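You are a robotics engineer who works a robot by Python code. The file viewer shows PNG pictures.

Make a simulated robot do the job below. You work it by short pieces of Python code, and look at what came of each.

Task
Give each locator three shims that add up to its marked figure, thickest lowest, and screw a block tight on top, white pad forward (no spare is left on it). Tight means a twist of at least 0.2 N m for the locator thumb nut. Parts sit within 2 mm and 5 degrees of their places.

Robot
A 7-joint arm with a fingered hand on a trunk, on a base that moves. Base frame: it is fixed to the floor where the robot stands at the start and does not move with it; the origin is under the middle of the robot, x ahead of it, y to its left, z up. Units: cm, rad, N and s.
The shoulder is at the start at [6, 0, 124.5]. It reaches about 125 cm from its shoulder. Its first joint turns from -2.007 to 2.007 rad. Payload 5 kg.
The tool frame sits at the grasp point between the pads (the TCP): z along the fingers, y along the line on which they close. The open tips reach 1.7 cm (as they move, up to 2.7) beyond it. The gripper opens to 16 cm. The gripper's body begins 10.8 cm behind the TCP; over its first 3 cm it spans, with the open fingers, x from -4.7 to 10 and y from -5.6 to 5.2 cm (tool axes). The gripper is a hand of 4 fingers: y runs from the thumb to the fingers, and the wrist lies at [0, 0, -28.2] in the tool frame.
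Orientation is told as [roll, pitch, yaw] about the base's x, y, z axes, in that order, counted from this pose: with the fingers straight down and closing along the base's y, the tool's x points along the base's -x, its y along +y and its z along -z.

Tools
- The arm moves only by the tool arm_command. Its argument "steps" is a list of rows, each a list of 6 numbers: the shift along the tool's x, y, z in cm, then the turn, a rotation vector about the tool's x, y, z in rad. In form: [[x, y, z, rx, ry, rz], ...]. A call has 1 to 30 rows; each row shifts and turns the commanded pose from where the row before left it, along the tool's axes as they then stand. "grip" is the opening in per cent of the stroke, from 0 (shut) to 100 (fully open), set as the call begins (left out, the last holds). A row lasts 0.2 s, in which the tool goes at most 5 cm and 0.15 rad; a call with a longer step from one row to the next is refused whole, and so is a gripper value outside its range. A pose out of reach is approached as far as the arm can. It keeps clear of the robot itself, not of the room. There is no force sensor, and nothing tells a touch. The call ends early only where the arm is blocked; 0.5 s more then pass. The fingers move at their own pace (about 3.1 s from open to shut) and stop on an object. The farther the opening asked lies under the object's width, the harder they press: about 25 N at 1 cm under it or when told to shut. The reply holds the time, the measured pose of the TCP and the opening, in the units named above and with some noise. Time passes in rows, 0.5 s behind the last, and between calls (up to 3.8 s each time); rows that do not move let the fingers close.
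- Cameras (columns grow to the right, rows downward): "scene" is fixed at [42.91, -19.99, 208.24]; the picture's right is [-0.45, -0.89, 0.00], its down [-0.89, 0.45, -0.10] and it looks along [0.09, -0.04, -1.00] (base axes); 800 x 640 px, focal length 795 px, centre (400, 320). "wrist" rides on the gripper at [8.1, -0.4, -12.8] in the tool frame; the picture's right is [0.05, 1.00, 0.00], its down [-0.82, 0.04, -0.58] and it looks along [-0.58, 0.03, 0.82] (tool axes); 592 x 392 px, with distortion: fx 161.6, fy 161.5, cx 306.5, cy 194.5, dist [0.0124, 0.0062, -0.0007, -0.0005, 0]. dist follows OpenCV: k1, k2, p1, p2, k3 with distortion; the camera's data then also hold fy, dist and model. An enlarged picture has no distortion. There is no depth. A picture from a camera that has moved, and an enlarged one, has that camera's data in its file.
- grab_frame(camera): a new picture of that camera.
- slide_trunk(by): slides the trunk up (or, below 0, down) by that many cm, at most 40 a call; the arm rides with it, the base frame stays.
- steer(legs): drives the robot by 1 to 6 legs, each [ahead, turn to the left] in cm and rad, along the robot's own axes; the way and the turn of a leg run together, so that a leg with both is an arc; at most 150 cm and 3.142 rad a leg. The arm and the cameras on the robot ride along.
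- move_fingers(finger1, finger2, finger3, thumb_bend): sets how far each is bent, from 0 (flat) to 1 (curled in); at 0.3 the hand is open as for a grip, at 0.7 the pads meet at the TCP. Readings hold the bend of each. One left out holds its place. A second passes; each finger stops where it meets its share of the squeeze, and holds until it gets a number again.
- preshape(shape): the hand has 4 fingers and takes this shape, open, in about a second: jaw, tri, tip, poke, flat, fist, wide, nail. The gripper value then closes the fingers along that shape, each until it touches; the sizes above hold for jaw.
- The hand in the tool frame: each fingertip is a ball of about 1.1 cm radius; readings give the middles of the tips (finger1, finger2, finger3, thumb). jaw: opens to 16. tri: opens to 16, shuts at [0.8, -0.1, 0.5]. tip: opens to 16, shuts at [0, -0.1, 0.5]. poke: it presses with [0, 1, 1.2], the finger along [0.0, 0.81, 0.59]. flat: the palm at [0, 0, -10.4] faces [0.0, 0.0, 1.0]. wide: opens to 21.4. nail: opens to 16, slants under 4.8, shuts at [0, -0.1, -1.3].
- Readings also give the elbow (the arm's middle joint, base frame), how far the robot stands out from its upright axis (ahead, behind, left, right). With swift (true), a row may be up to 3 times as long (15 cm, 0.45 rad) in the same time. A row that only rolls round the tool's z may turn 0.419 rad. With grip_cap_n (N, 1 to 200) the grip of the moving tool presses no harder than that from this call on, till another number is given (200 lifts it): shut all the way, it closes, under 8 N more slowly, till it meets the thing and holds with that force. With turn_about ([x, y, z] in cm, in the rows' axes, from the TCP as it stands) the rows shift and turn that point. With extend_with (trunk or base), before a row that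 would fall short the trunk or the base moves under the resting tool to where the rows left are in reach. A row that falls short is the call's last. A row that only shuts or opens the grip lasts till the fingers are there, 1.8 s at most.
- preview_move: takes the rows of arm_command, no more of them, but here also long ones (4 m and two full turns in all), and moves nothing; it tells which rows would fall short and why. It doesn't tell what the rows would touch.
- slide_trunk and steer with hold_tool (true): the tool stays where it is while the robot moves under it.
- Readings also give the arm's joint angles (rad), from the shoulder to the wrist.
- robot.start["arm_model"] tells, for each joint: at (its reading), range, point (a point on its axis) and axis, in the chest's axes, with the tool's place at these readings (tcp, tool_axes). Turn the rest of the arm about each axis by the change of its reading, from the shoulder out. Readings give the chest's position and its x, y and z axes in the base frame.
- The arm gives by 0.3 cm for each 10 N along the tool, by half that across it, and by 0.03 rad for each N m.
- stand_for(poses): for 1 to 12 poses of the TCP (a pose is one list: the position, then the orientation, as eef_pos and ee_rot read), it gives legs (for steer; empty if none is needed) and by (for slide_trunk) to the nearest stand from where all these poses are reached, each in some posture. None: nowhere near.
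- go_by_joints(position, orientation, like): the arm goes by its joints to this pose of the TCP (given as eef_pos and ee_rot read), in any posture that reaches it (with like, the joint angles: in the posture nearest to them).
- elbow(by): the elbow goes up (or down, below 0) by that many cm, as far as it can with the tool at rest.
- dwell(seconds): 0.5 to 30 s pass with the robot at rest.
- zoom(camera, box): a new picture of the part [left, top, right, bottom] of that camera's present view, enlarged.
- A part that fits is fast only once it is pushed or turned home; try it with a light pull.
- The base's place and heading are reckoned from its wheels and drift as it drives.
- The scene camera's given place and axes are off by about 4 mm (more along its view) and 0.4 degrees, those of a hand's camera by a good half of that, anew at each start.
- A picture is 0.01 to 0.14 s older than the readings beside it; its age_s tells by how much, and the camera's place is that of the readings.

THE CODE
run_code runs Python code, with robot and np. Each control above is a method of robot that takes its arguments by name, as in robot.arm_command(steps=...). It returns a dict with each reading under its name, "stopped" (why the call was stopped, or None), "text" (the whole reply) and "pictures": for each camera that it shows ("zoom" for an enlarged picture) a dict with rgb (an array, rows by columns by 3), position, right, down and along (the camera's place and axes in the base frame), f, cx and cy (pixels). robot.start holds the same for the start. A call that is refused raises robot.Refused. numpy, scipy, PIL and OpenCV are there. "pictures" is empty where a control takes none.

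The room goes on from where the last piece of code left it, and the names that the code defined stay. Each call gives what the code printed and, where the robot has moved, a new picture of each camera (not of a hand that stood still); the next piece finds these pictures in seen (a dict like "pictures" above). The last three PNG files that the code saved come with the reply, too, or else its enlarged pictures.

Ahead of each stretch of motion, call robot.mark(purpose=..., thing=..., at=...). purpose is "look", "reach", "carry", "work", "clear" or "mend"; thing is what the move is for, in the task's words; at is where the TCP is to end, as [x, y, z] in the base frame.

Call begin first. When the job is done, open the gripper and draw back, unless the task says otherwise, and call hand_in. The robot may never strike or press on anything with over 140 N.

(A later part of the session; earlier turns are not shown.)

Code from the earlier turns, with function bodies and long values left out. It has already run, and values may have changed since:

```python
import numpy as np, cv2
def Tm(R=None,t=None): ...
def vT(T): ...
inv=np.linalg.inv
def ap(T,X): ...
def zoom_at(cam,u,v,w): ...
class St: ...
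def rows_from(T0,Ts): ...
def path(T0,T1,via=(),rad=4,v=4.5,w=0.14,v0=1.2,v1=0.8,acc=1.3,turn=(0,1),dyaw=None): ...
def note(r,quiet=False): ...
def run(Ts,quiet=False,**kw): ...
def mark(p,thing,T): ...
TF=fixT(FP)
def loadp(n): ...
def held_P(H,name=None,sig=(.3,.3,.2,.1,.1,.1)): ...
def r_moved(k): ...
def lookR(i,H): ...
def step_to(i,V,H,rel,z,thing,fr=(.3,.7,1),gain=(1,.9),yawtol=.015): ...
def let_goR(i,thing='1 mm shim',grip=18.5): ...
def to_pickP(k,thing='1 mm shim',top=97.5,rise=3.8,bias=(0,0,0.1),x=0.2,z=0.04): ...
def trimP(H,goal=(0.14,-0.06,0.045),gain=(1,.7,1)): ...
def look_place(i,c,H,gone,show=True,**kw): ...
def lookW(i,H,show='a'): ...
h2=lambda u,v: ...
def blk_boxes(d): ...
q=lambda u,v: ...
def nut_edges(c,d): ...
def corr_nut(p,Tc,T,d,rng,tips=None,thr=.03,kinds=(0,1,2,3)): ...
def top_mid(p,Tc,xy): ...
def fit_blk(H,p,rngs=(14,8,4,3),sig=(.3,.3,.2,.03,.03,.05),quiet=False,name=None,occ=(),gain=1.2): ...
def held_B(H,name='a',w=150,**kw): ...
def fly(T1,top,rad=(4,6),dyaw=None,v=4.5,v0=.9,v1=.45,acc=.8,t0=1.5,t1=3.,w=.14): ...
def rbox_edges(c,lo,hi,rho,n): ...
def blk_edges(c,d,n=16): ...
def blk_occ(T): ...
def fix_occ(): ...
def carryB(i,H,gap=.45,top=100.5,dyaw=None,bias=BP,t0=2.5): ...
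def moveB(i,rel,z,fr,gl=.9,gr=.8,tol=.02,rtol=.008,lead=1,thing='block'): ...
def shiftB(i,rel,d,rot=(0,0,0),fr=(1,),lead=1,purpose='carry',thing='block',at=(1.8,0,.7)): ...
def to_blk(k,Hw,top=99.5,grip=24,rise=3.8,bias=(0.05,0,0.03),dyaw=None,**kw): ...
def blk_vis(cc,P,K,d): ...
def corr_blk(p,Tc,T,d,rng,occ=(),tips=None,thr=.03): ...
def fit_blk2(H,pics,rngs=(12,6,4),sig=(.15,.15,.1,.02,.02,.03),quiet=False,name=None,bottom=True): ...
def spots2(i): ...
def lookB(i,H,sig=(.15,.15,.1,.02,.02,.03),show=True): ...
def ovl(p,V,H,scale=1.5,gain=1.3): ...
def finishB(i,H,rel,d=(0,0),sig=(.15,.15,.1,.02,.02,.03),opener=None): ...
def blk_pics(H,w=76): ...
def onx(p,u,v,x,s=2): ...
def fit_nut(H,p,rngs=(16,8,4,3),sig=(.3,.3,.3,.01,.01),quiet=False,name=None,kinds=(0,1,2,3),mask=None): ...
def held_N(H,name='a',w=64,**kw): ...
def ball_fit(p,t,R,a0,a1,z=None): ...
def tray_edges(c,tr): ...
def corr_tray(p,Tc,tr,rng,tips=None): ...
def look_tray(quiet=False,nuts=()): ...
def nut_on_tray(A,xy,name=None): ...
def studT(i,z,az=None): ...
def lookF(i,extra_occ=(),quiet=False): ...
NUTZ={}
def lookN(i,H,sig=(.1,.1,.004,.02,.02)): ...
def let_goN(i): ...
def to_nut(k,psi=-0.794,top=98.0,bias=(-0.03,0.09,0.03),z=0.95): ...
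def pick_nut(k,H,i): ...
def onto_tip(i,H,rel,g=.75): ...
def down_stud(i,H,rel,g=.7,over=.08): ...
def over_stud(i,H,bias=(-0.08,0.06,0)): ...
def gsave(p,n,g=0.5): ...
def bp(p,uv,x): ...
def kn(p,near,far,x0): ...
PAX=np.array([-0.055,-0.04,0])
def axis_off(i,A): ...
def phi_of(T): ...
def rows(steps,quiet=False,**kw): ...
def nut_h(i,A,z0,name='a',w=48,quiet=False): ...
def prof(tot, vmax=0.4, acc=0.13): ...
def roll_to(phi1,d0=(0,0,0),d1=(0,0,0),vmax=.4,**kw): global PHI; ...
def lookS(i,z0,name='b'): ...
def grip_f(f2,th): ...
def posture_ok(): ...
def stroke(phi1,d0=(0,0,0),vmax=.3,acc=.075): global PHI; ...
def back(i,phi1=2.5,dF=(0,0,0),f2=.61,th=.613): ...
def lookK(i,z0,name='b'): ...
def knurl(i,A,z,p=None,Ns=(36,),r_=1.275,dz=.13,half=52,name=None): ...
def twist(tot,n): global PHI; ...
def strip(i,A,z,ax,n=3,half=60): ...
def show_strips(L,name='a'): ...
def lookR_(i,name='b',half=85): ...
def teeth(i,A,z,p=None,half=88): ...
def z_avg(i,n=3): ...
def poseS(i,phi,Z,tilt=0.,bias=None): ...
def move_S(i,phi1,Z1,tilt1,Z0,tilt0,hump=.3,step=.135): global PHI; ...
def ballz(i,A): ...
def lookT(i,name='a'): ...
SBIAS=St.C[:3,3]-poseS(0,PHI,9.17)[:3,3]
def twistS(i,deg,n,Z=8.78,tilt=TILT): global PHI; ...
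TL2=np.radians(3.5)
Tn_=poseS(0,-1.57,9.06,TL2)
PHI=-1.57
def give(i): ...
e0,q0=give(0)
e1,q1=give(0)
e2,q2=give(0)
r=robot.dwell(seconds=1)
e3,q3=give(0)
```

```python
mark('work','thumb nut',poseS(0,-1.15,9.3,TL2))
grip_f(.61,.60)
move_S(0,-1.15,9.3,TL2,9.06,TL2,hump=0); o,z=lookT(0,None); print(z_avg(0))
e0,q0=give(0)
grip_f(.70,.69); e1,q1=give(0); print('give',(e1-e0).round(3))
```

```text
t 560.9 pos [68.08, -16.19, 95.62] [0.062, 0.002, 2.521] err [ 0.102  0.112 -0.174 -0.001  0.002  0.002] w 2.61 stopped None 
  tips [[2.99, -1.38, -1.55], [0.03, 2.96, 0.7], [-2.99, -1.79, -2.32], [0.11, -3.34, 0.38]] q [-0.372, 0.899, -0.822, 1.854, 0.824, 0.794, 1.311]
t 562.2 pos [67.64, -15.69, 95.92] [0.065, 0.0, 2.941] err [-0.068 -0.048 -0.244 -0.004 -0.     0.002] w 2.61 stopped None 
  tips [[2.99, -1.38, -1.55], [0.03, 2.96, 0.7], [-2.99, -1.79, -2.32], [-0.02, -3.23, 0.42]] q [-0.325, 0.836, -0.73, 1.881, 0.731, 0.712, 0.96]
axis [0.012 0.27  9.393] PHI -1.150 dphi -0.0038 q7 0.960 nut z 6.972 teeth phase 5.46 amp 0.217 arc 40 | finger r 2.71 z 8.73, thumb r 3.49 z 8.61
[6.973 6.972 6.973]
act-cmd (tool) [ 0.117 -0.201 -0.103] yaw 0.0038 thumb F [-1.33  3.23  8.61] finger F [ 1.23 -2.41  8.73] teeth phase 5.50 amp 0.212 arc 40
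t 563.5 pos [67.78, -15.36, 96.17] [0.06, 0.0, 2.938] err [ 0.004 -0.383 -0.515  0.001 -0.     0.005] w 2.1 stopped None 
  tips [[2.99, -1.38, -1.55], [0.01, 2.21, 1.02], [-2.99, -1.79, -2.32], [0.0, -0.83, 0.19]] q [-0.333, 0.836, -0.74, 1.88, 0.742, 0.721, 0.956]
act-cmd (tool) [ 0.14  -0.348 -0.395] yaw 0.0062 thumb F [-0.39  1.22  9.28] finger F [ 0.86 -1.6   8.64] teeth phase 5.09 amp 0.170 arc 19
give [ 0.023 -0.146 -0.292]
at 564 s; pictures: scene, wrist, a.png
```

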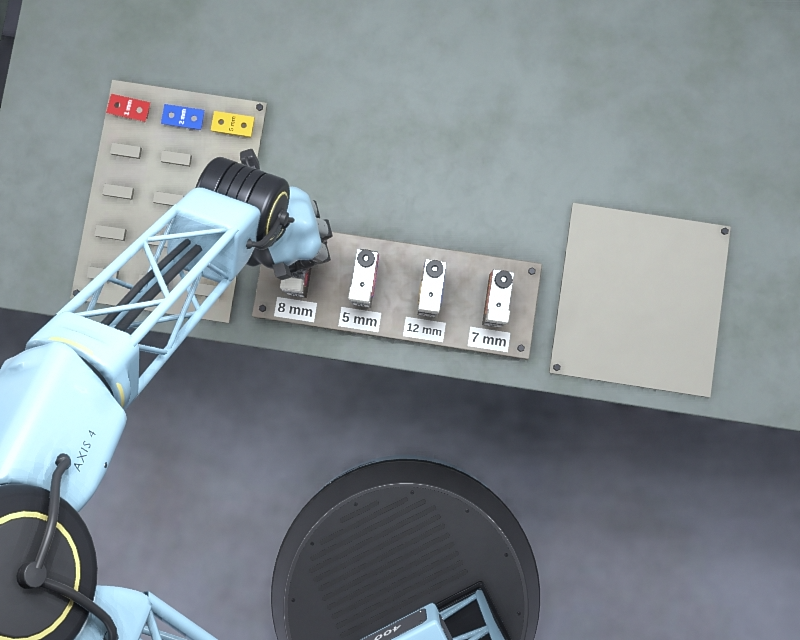

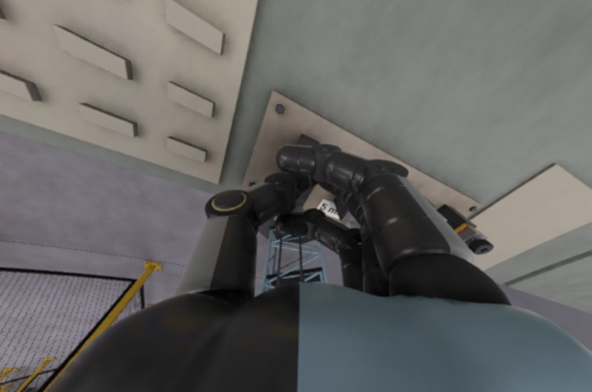

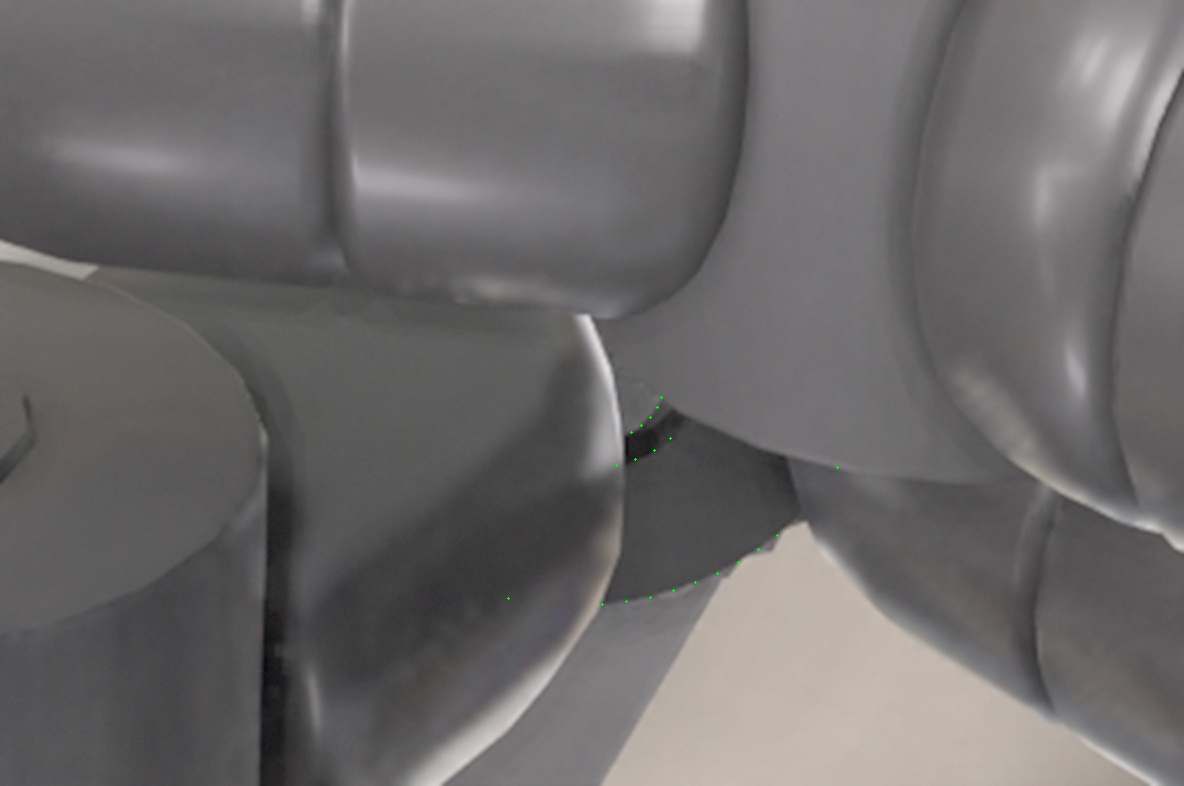

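```python
mark('work','thumb nut',St.C@Tm(t=[0,0,1.2]))
grip_f(.667,.668); e1,q1=give(0); print('give',(e1-e0).round(3))
dn=St.C[:3,:3].T@np.array([0,0,-1.]); rows([[*(dn*.4+[0,.04,0]),0,0,0]]*3); e2,q2=give(0); print(St.r['bend'])
```

```text
t 564.9 pos [67.71, -15.71, 95.82] [0.065, -0.001, 2.935] err [ 0.004 -0.048 -0.144 -0.004 -0.002  0.008] w 2.23 stopped None 
  tips [[2.99, -1.38, -1.55], [-0.01, 1.86, 0.66], [-2.99, -1.79, -2.32], [0.02, -2.25, 0.39]] q [-0.33, 0.84, -0.74, 1.88, 0.742, 0.717, 0.955]
act-cmd (tool) [ 0.117 -0.011 -0.115] yaw 0.0083 thumb F [-0.81  2.19  8.73] finger F [ 0.81 -1.6   8.73] teeth phase 5.52 amp 0.161 arc 19
give [-0.001  0.19  -0.012]
t 566.0 pos [67.7, -15.92, 94.62] [0.069, -0.001, 2.936] err [ 0.036  0.039 -0.131 -0.008 -0.001  0.007] w 2.33 stopped None 
  tips [[2.99, -1.38, -1.55], [0.04, 1.88, 0.82], [-2.99, -1.79, -2.32], [0.04, -2.29, 0.45]] q [-0.319, 0.853, -0.726, 1.88, 0.75, 0.703, 0.948]
act-cmd (tool) [ 0.1   -0.056 -0.175] yaw 0.0072 thumb F [-0.79  2.15  7.53] finger F [ 0.89 -1.68  7.44] teeth phase 6.48 amp 0.207 arc 41
[0.83, 0.65, 0.86, 0.66]
at 566 s; pictures: scene, wrist, a.png
```

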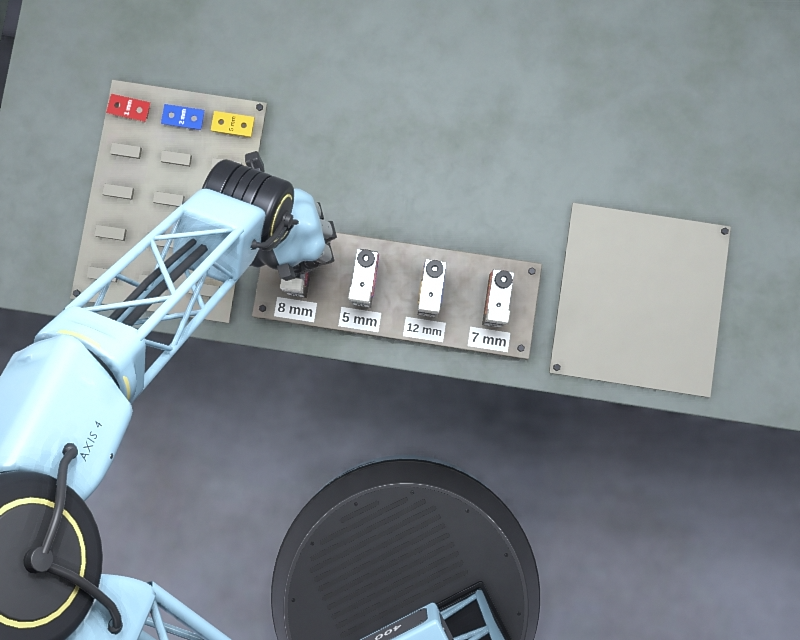

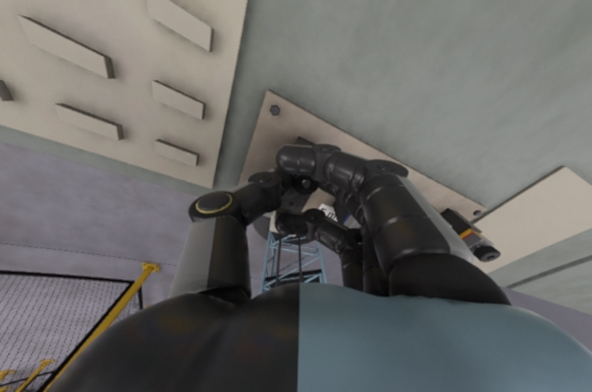

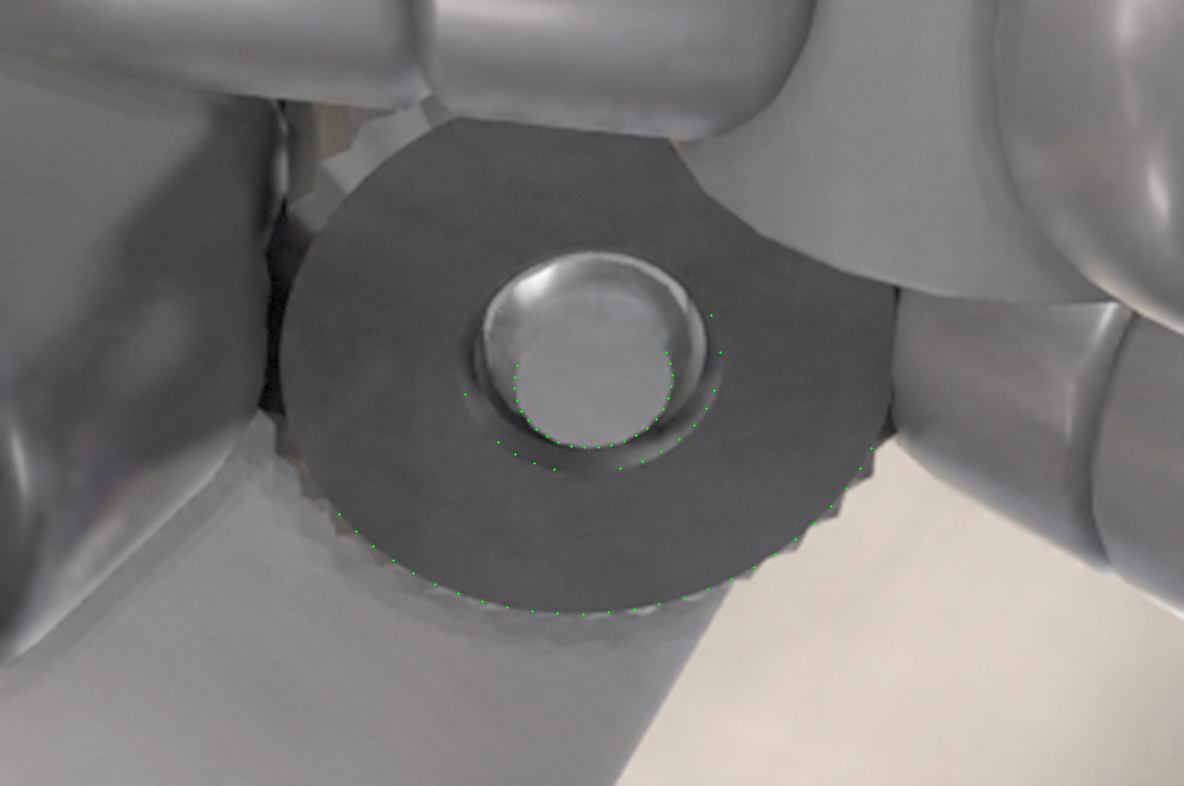

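```python
import inspect
print(St.r['text'])
give(0); lookT(0,'a')
r=robot.grab_frame(camera='wrist')
from PIL import Image
Image.fromarray(r['pictures']['wrist']['rgb']).resize((1184,784),Image.LANCZOS).save('w.png')
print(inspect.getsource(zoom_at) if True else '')
```

```text
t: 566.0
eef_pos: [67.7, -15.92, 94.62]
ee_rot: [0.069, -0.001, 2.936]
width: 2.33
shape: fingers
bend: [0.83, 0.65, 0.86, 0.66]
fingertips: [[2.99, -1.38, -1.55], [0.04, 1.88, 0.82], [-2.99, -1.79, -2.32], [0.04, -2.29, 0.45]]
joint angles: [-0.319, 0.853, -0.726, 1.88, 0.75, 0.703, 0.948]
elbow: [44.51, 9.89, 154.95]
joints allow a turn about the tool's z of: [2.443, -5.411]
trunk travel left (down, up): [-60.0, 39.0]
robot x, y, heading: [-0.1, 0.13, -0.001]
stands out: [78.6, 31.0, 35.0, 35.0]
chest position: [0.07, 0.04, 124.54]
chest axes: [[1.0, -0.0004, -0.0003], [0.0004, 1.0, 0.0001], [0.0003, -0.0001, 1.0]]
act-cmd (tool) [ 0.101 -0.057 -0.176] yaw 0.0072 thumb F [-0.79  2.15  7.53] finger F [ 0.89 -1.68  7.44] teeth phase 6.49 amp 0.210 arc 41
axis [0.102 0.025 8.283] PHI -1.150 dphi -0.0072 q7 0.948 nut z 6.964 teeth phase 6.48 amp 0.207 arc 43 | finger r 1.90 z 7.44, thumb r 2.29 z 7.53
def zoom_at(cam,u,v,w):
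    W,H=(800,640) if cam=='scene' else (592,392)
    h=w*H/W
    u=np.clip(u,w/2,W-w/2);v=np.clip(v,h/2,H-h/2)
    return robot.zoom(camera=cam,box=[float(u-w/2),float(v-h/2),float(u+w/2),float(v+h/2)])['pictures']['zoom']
at 566 s; pictures: a.png, w.png
```

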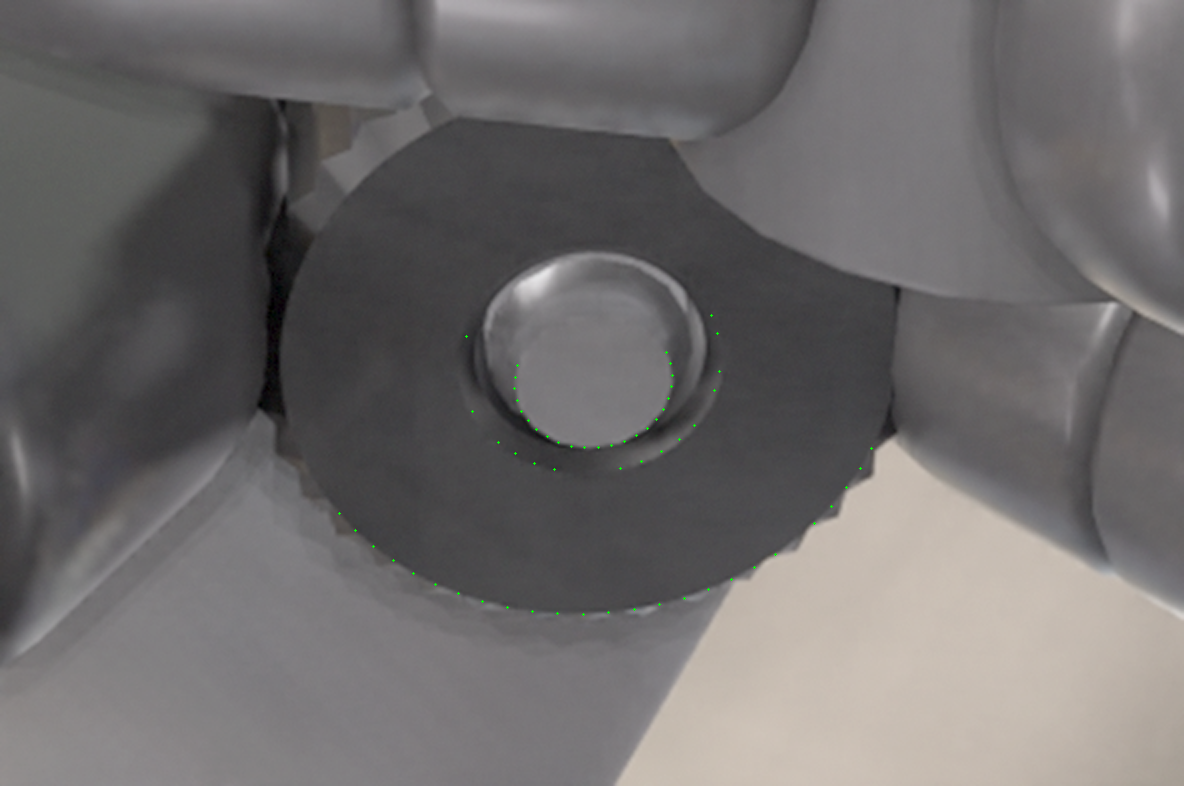

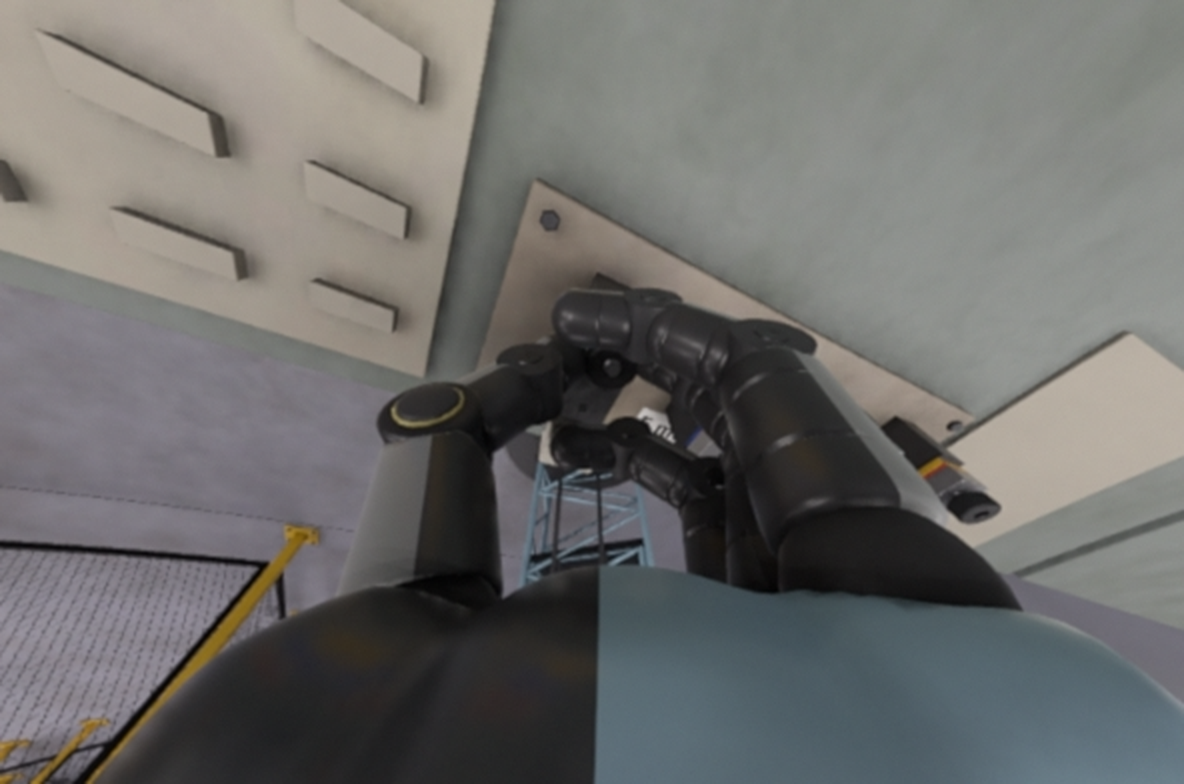

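```python
mark('work','locator thumb nut (8 mm): tighten',St.C)
grip_f(.72,.71)
print(St.r['bend'],St.r['width'],St.r['fingertips'])
give(0); lookT(0,'a')
```

```text
t 567.4 pos [68.03, -15.28, 94.94] [0.069, 0.0, 2.937] err [ 0.233 -0.633 -0.493 -0.008 -0.     0.006] w 2.06 stopped None 
  tips [[2.99, -1.38, -1.55], [0.03, 2.42, 0.84], [-3.03, -1.63, -2.29], [-0.04, -1.24, 0.28]] q [-0.328, 0.853, -0.726, 1.878, 0.752, 0.703, 0.955]
[0.83, 0.62, 0.86, 0.69] 2.06 [[2.99, -1.38, -1.55], [0.03, 2.42, 0.84], [-3.03, -1.63, -2.29], [-0.04, -1.24, 0.28]]
act-cmd (tool) [ 0.229 -0.701 -0.369] yaw 0.0072 thumb F [-0.6   1.82  7.92] finger F [ 0.95 -1.53  7.61] teeth phase 5.79 amp 0.203 arc 45
axis [-0.063  0.689  8.398] PHI -1.150 dphi -0.0061 q7 0.955 nut z 6.962 teeth phase 5.63 amp 0.195 arc 45 | finger r 1.78 z 7.57, thumb r 1.94 z 7.88
at 567 s; pictures: scene, wrist, a.png
```

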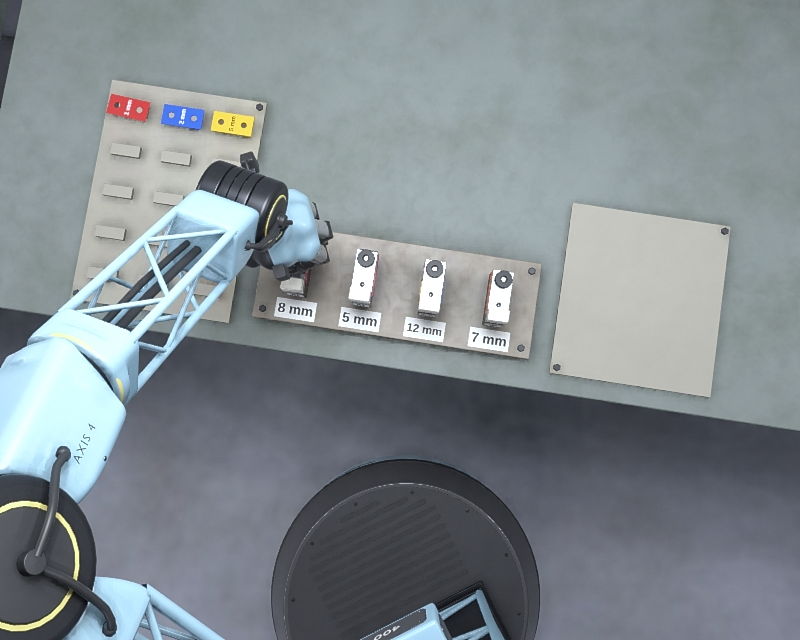

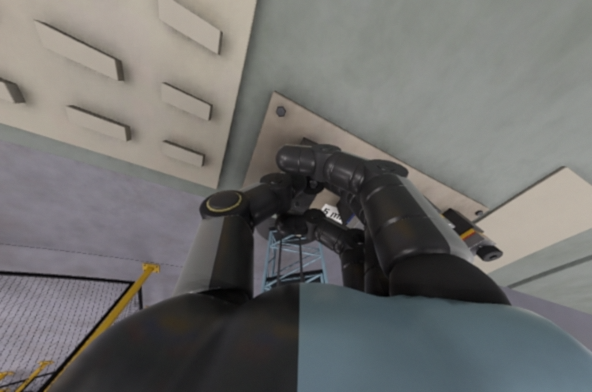

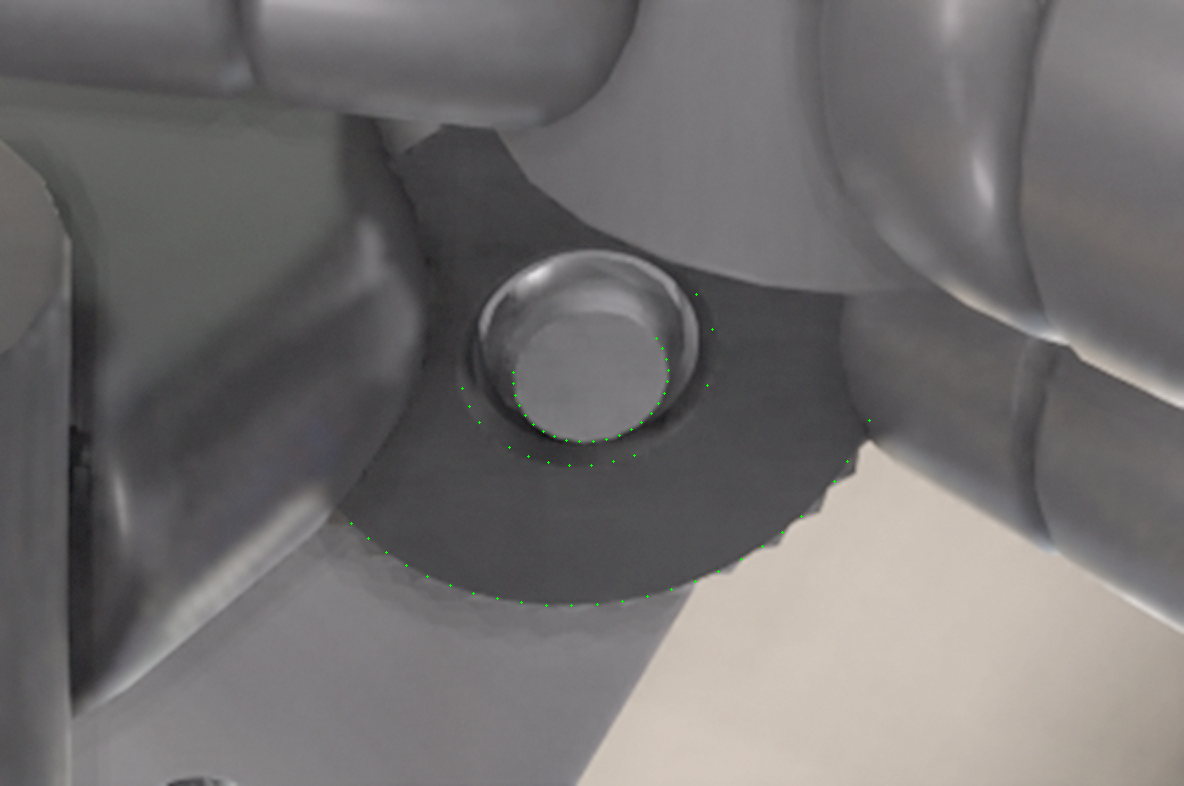

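```python
print((inv(poseS(0,PHI,8.1,TL2))@St.C).round(3))
mark('work','locator thumb nut (8 mm): tighten',poseS(0,PHI-np.radians(35),8.1,TL2))
twistS(0,35,6,Z=8.1,tilt=TL2)
print(St.r['bend'],St.r['width'],St.r['fingertips'])
give(0); lookT(0,'a')
```

```text
[[ 1.    0.    0.    0.  ]
 [-0.    1.    0.    0.12]
 [ 0.    0.    1.    0.  ]
 [ 0.    0.    0.    1.  ]]
t 569.2 pos [67.95, -15.27, 95.21] [0.053, 0.005, 2.335] err [-0.197 -0.511 -0.763  0.008  0.005 -0.002] w 2.18 stopped None 
  tips [[2.99, -1.38, -1.55], [0.03, 2.42, 0.84], [-3.03, -1.63, -2.29], [-0.01, -1.32, 0.52]] q [-0.394, 0.922, -0.852, 1.852, 0.869, 0.826, 1.47]
[0.83, 0.63, 0.86, 0.7] 2.18 [[2.99, -1.38, -1.55], [0.03, 2.42, 0.84], [-3.03, -1.63, -2.29], [-0.01, -1.32, 0.52]]
act-cmd (tool) [-0.071 -0.554 -0.763] yaw -0.0028 thumb F [0.27 1.96 8.09] finger F [-0.39 -1.74  7.97] teeth None
axis [0.034 0.643 8.807] PHI -1.761 dphi 0.0027 q7 1.470 nut z 6.950 teeth None | finger r 1.78 z 7.95, thumb r 1.98 z 8.06
at 569 s; pictures: scene, wrist, a.png
```

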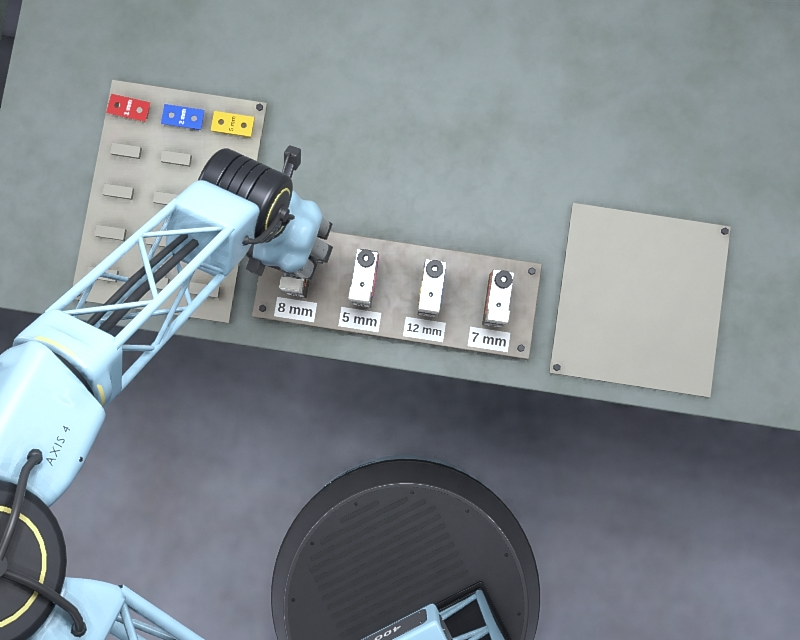

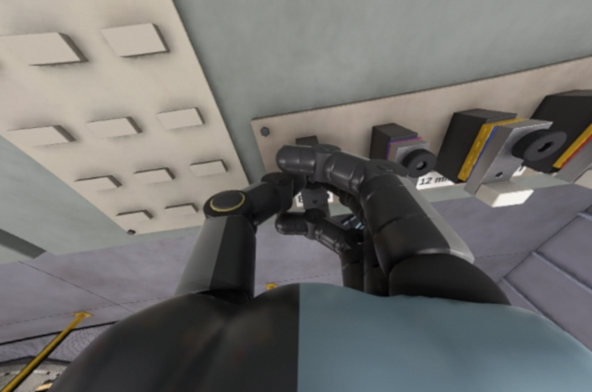

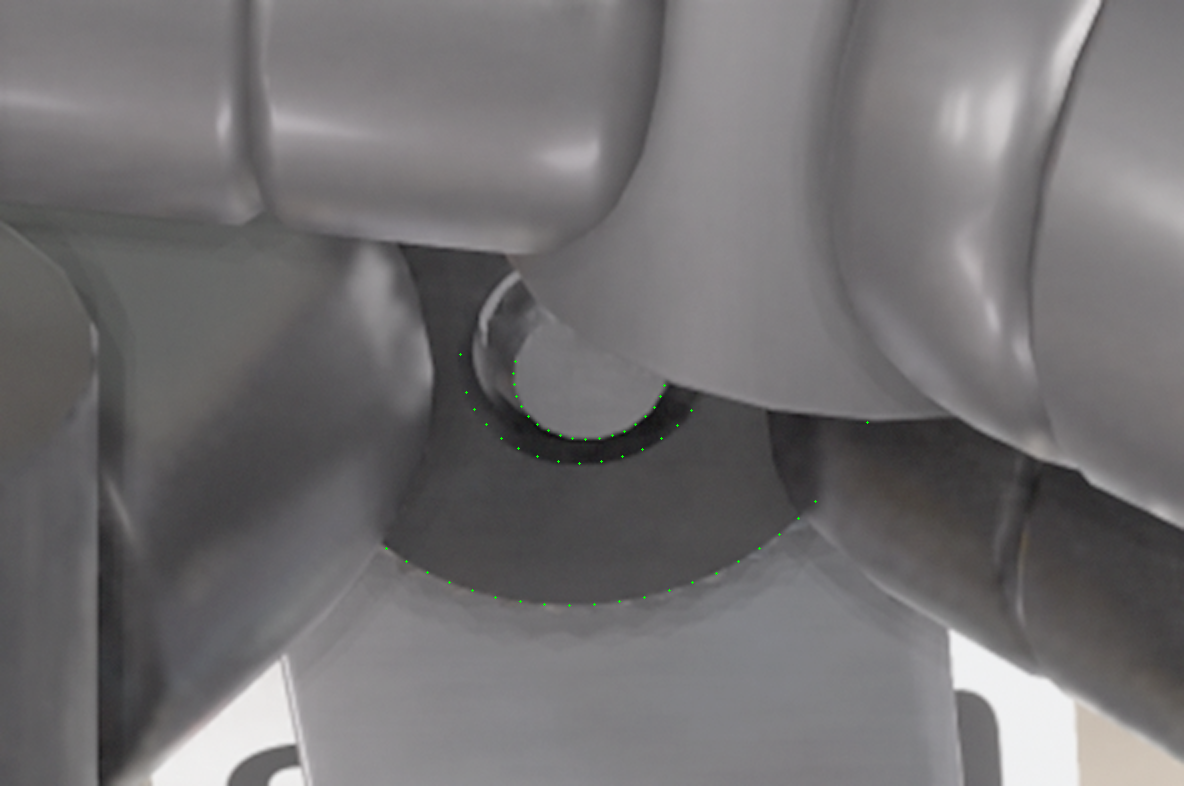

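```python
mark('clear','locator thumb nut (8 mm)',St.C)
grip_f(.61,.613)
print(St.r['bend'],St.r['width'],St.r['fingertips'],posture_ok())
give(0); print(z_avg(0,4)); lookT(0,'a')
```

```text
t 570.4 pos [67.52, -15.83, 94.51] [0.065, 0.002, 2.331] err [-0.089  0.143 -0.022 -0.004  0.002  0.002] w 2.56 stopped None 
  tips [[2.99, -1.38, -1.55], [-0.04, 2.85, 0.71], [-3.03, -1.63, -2.29], [0.01, -3.1, 0.36]] q [-0.391, 0.93, -0.85, 1.855, 0.871, 0.819, 1.47]
[0.83, 0.61, 0.86, 0.61] 2.56 [[2.99, -1.38, -1.55], [-0.04, 2.85, 0.71], [-3.03, -1.63, -2.29], [0.01, -3.1, 0.36]] True
act-cmd (tool) [-0.005 -0.044 -0.026] yaw 0.0016 thumb F [0.59 3.14 7.42] finger F [-0.59 -2.7   7.45] teeth phase 4.14 amp 0.054 arc 125
[6.967 6.967 6.967 6.967]
axis [-0.01   0.08   8.127] PHI -1.761 dphi -0.0015 q7 1.470 nut z 6.966 teeth phase 4.13 amp 0.055 arc 123 | finger r 2.76 z 7.45, thumb r 3.20 z 7.42
at 570 s; pictures: scene, wrist, a.png
```

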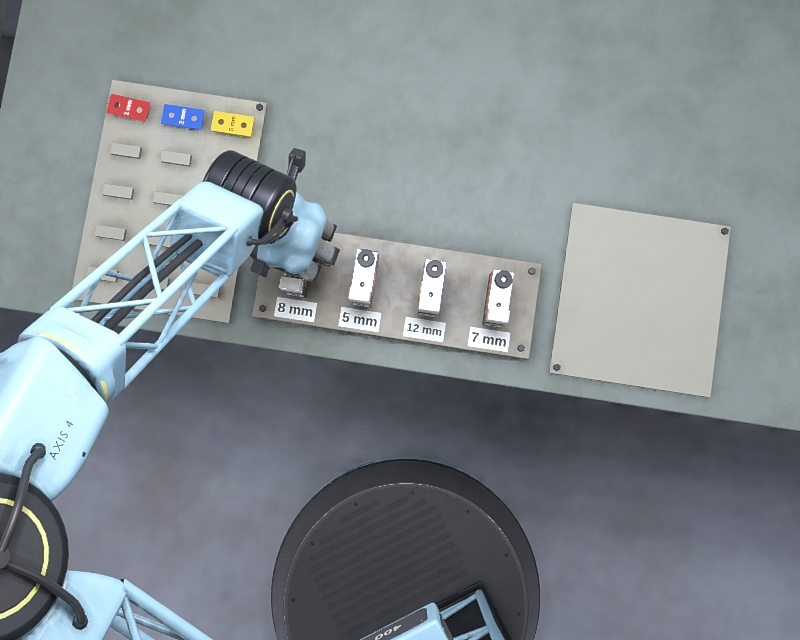

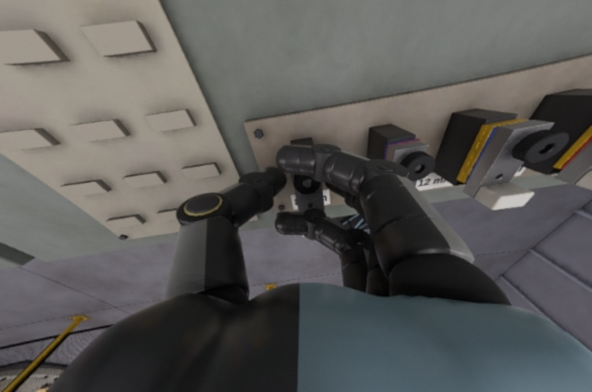

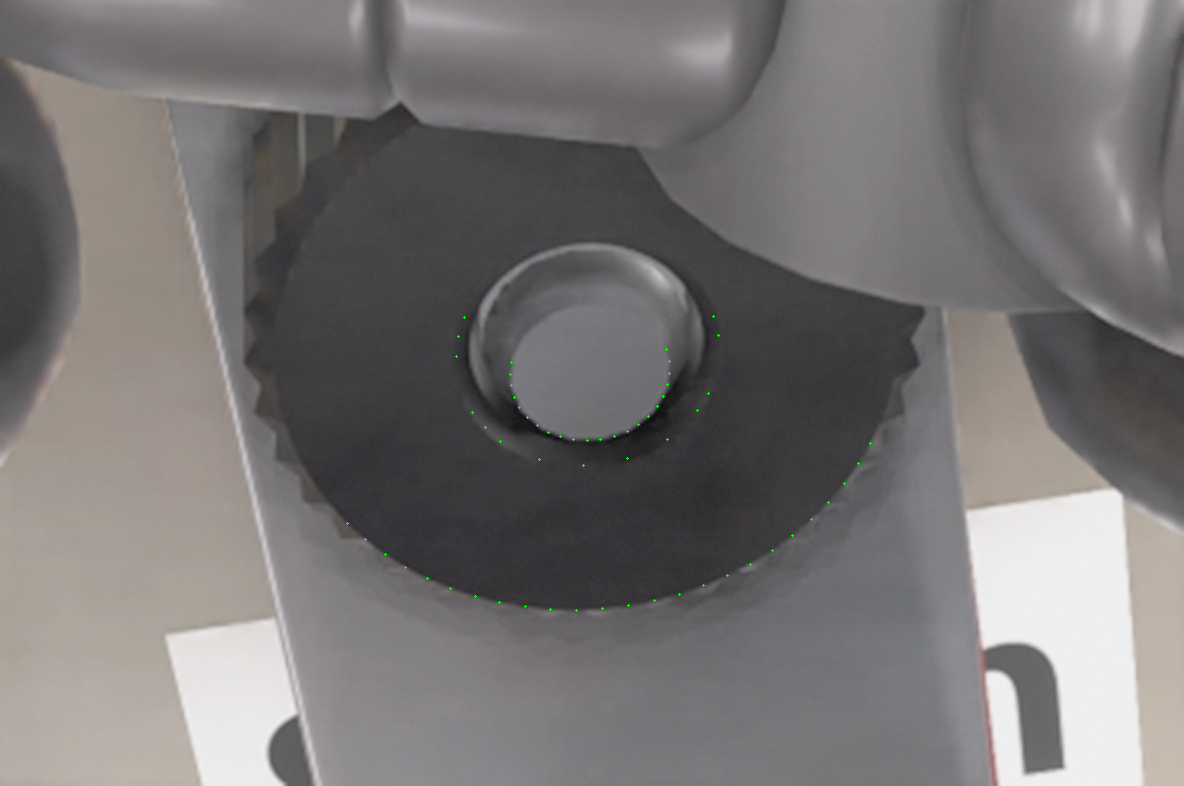

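```python
NUTZ[0]=6.98
def hop(i0,i1,Z0,tilt0,Z1=9.5,phi1=2.5,top=12.3,dF=(0,0,0),go=True):
    """from nut i0 to nut i1, rolling back on the way"""
    global PHI
    a=np.r_[0,0,prof(phi1-PHI,.4,.11),0]; N=len(a); ph=PHI+np.cumsum(a)
    k=np.arange(1,N+1); sm=lambda u:(lambda v:v*v*(3-2*v))(np.clip(u,0,1))
    lat=sm((k-3)/(N-7.5)); Z=Z0+(top-Z0)*sm(k/4.6)+(Z1-top)*sm((k-(N-5))/5); tl=tilt0*(1-sm((k-2)/6))
    d0=St.C[:3,3]-poseS(i0,PHI,Z0,tilt0)[:3,3]; dS=studT(i1,0)[:3,3]-studT(i0,0)[:3,3]; dd=TF[:3,:3]@np.array(dF,float)
    Ts=[Tm(t=d0*(1-lat[j])+(dS+dd)*lat[j])@poseS(i0,ph[j],Z[j],tl[j]) for j in range(N)]
    if not go:
        print(np.c_[ph,lat,Z].round(2)); print(robot.preview_move(steps=rows_from(St.C,Ts))['text']); return
    run(Ts,swift=True); PHI=phi1
hop(0,1,8.1,TL2,go=False)
```

```text
[[-1.76  0.    8.61]
 [-1.76  0.    9.79]
 [-1.66  0.   11.13]
 [-1.45  0.03 12.1 ]
 [-1.14  0.11 12.3 ]
 [-0.76  0.24 12.3 ]
 [-0.38  0.38 12.3 ]
 [-0.01  0.54 12.3 ]
 [ 0.37  0.69 12.3 ]
 [ 0.75  0.83 12.3 ]
 [ 1.12  0.93 12.3 ]
 [ 1.5   0.99 12.3 ]
 [ 1.88  1.   12.01]
 [ 2.19  1.   11.31]
 [ 2.4   1.   10.49]
 [ 2.5   1.    9.79]
 [ 2.5   1.    9.5 ]]
every row is in reach
fingertips at the last pose, as now bent (base frame): [[59.3, -26.1, 97.6], [60.9, -21.2, 95.3], [65.1, -24.6, 98.3], [62.6, -26.8, 95.6]]
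at 570 s; pictures: scene, wrist
```

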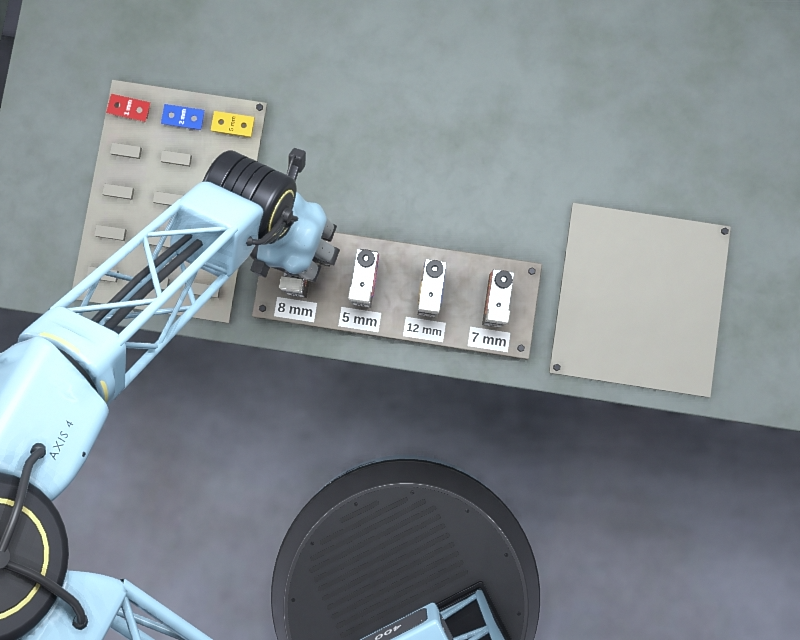

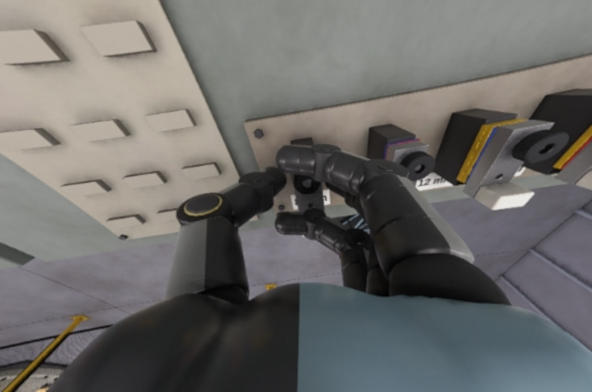

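```python
print(PAX,SBIAS)
mark('reach','locator thumb nut (5 mm)',poseS(1,2.5,9.5))
hop(0,1,8.1,TL2)
o,z=lookS(1,7.485,'b')
```

```text
[-0.055 -0.04   0.   ] [0.011 0.036 0.003]
t 574.3 pos [61.62, -23.88, 95.97] [0.0, 0.001, 0.304] err [ 0.143  0.052 -0.091 -0.     0.001  0.006] w 2.56 stopped None 
  tips [[2.99, -1.38, -1.55], [-0.04, 2.85, 0.71], [-3.03, -1.63, -2.29], [0.01, -3.1, 0.36]] q [0.538, 0.654, 0.166, 1.963, -0.199, 0.543, -2.11]
axis [-0.152  0.033  9.497] tilt [0.    0.006] dphi -0.0070 nut z 7.491 bend [0.83, 0.61, 0.86, 0.61]
at 574 s; pictures: scene, wrist, b.png
```

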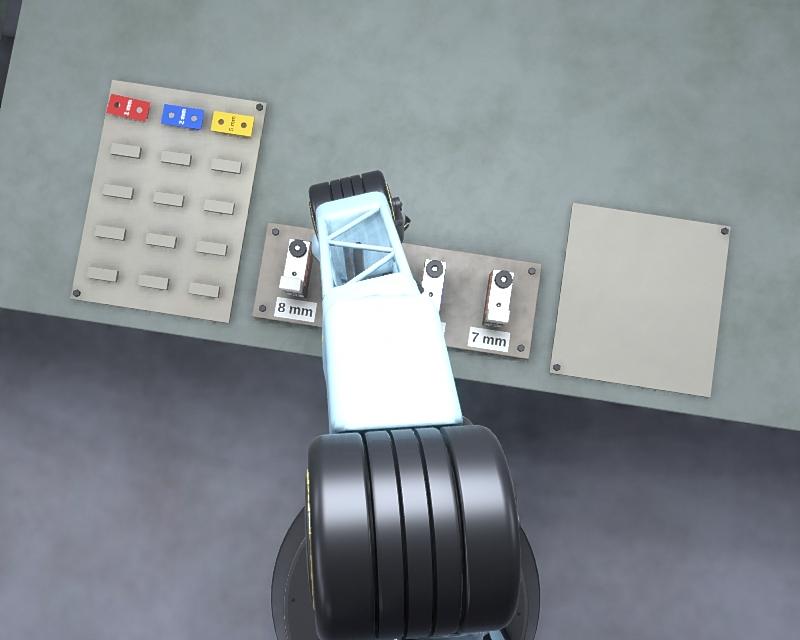

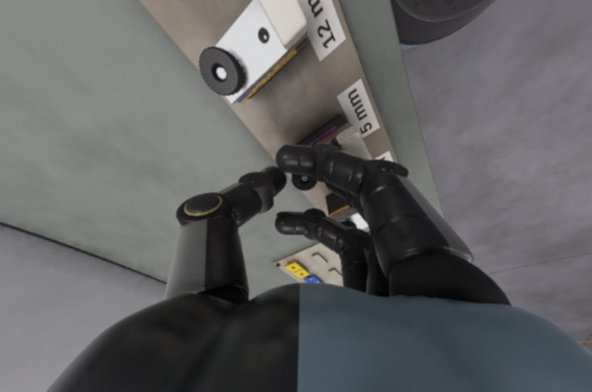

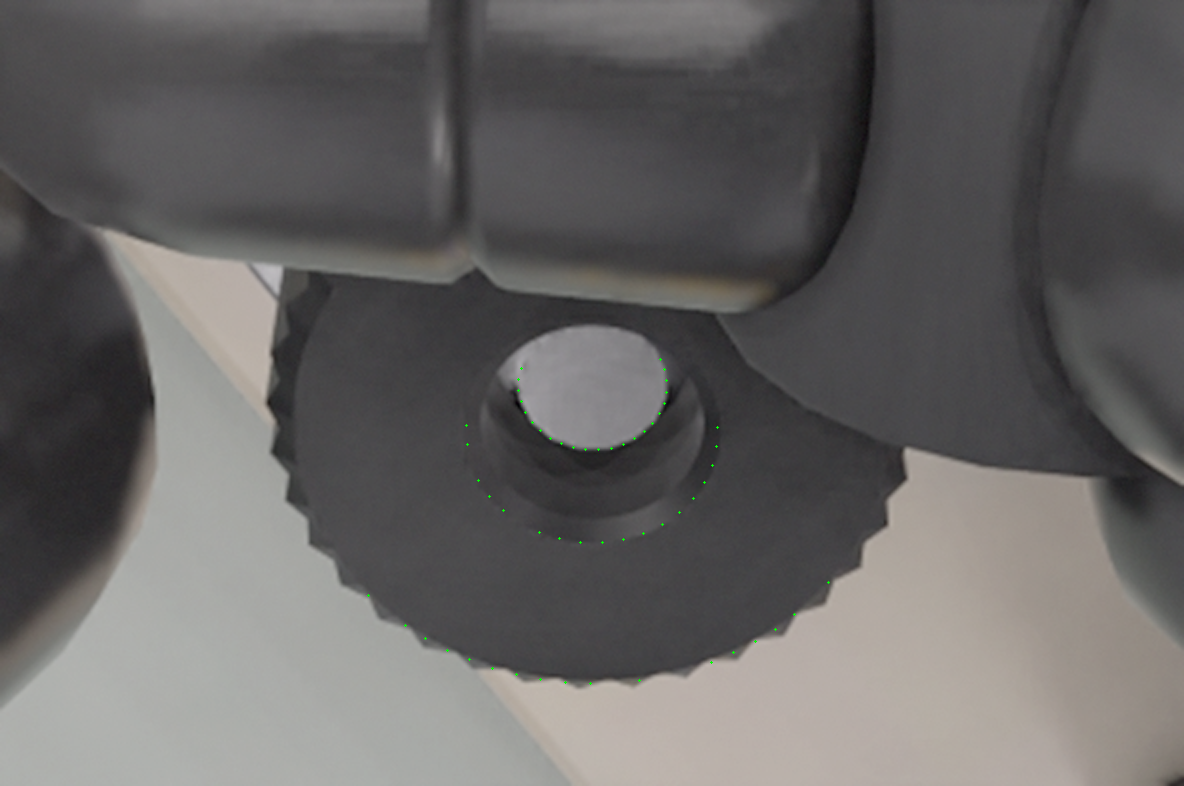

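```python
mark('work','locator thumb nut (5 mm): screw down',poseS(1,-2.5,9.38))
grip_f(.665,.655); assert posture_ok()
stroke(-2.5,d0=(.05,0,-.12))
o,z=lookS(1,7.39,'b')
```

```text
t 575.5 pos [61.58, -24.0, 95.98] [0.0, -0.001, 0.302] err [ 0.217 -0.05  -0.101  0.    -0.001  0.008] w 2.26 stopped None 
  tips [[2.99, -1.38, -1.55], [0.01, 2.03, 0.57], [-3.03, -1.63, -2.29], [-0.02, -2.34, 0.34]] q [0.538, 0.654, 0.164, 1.963, -0.199, 0.541, -2.107]
t 580.0 pos [61.82, -23.81, 95.98] [0.004, 0.006, 1.589] err [-0.105 -0.01  -0.221 -0.004  0.006  0.004] w 2.34 stopped None 
  tips [[2.99, -1.38, -1.55], [0.0, 2.07, 0.66], [-3.03, -1.63, -2.29], [-0.01, -2.38, 0.52]] q [-0.326, 0.941, -0.981, 1.96, 1.052, 0.876, 1.883]
axis [-0.075  0.189  9.494] tilt [0.006 0.003] dphi -0.0076 nut z 7.391 bend [0.83, 0.65, 0.86, 0.66]
at 580 s; pictures: scene, wrist, b.png
```

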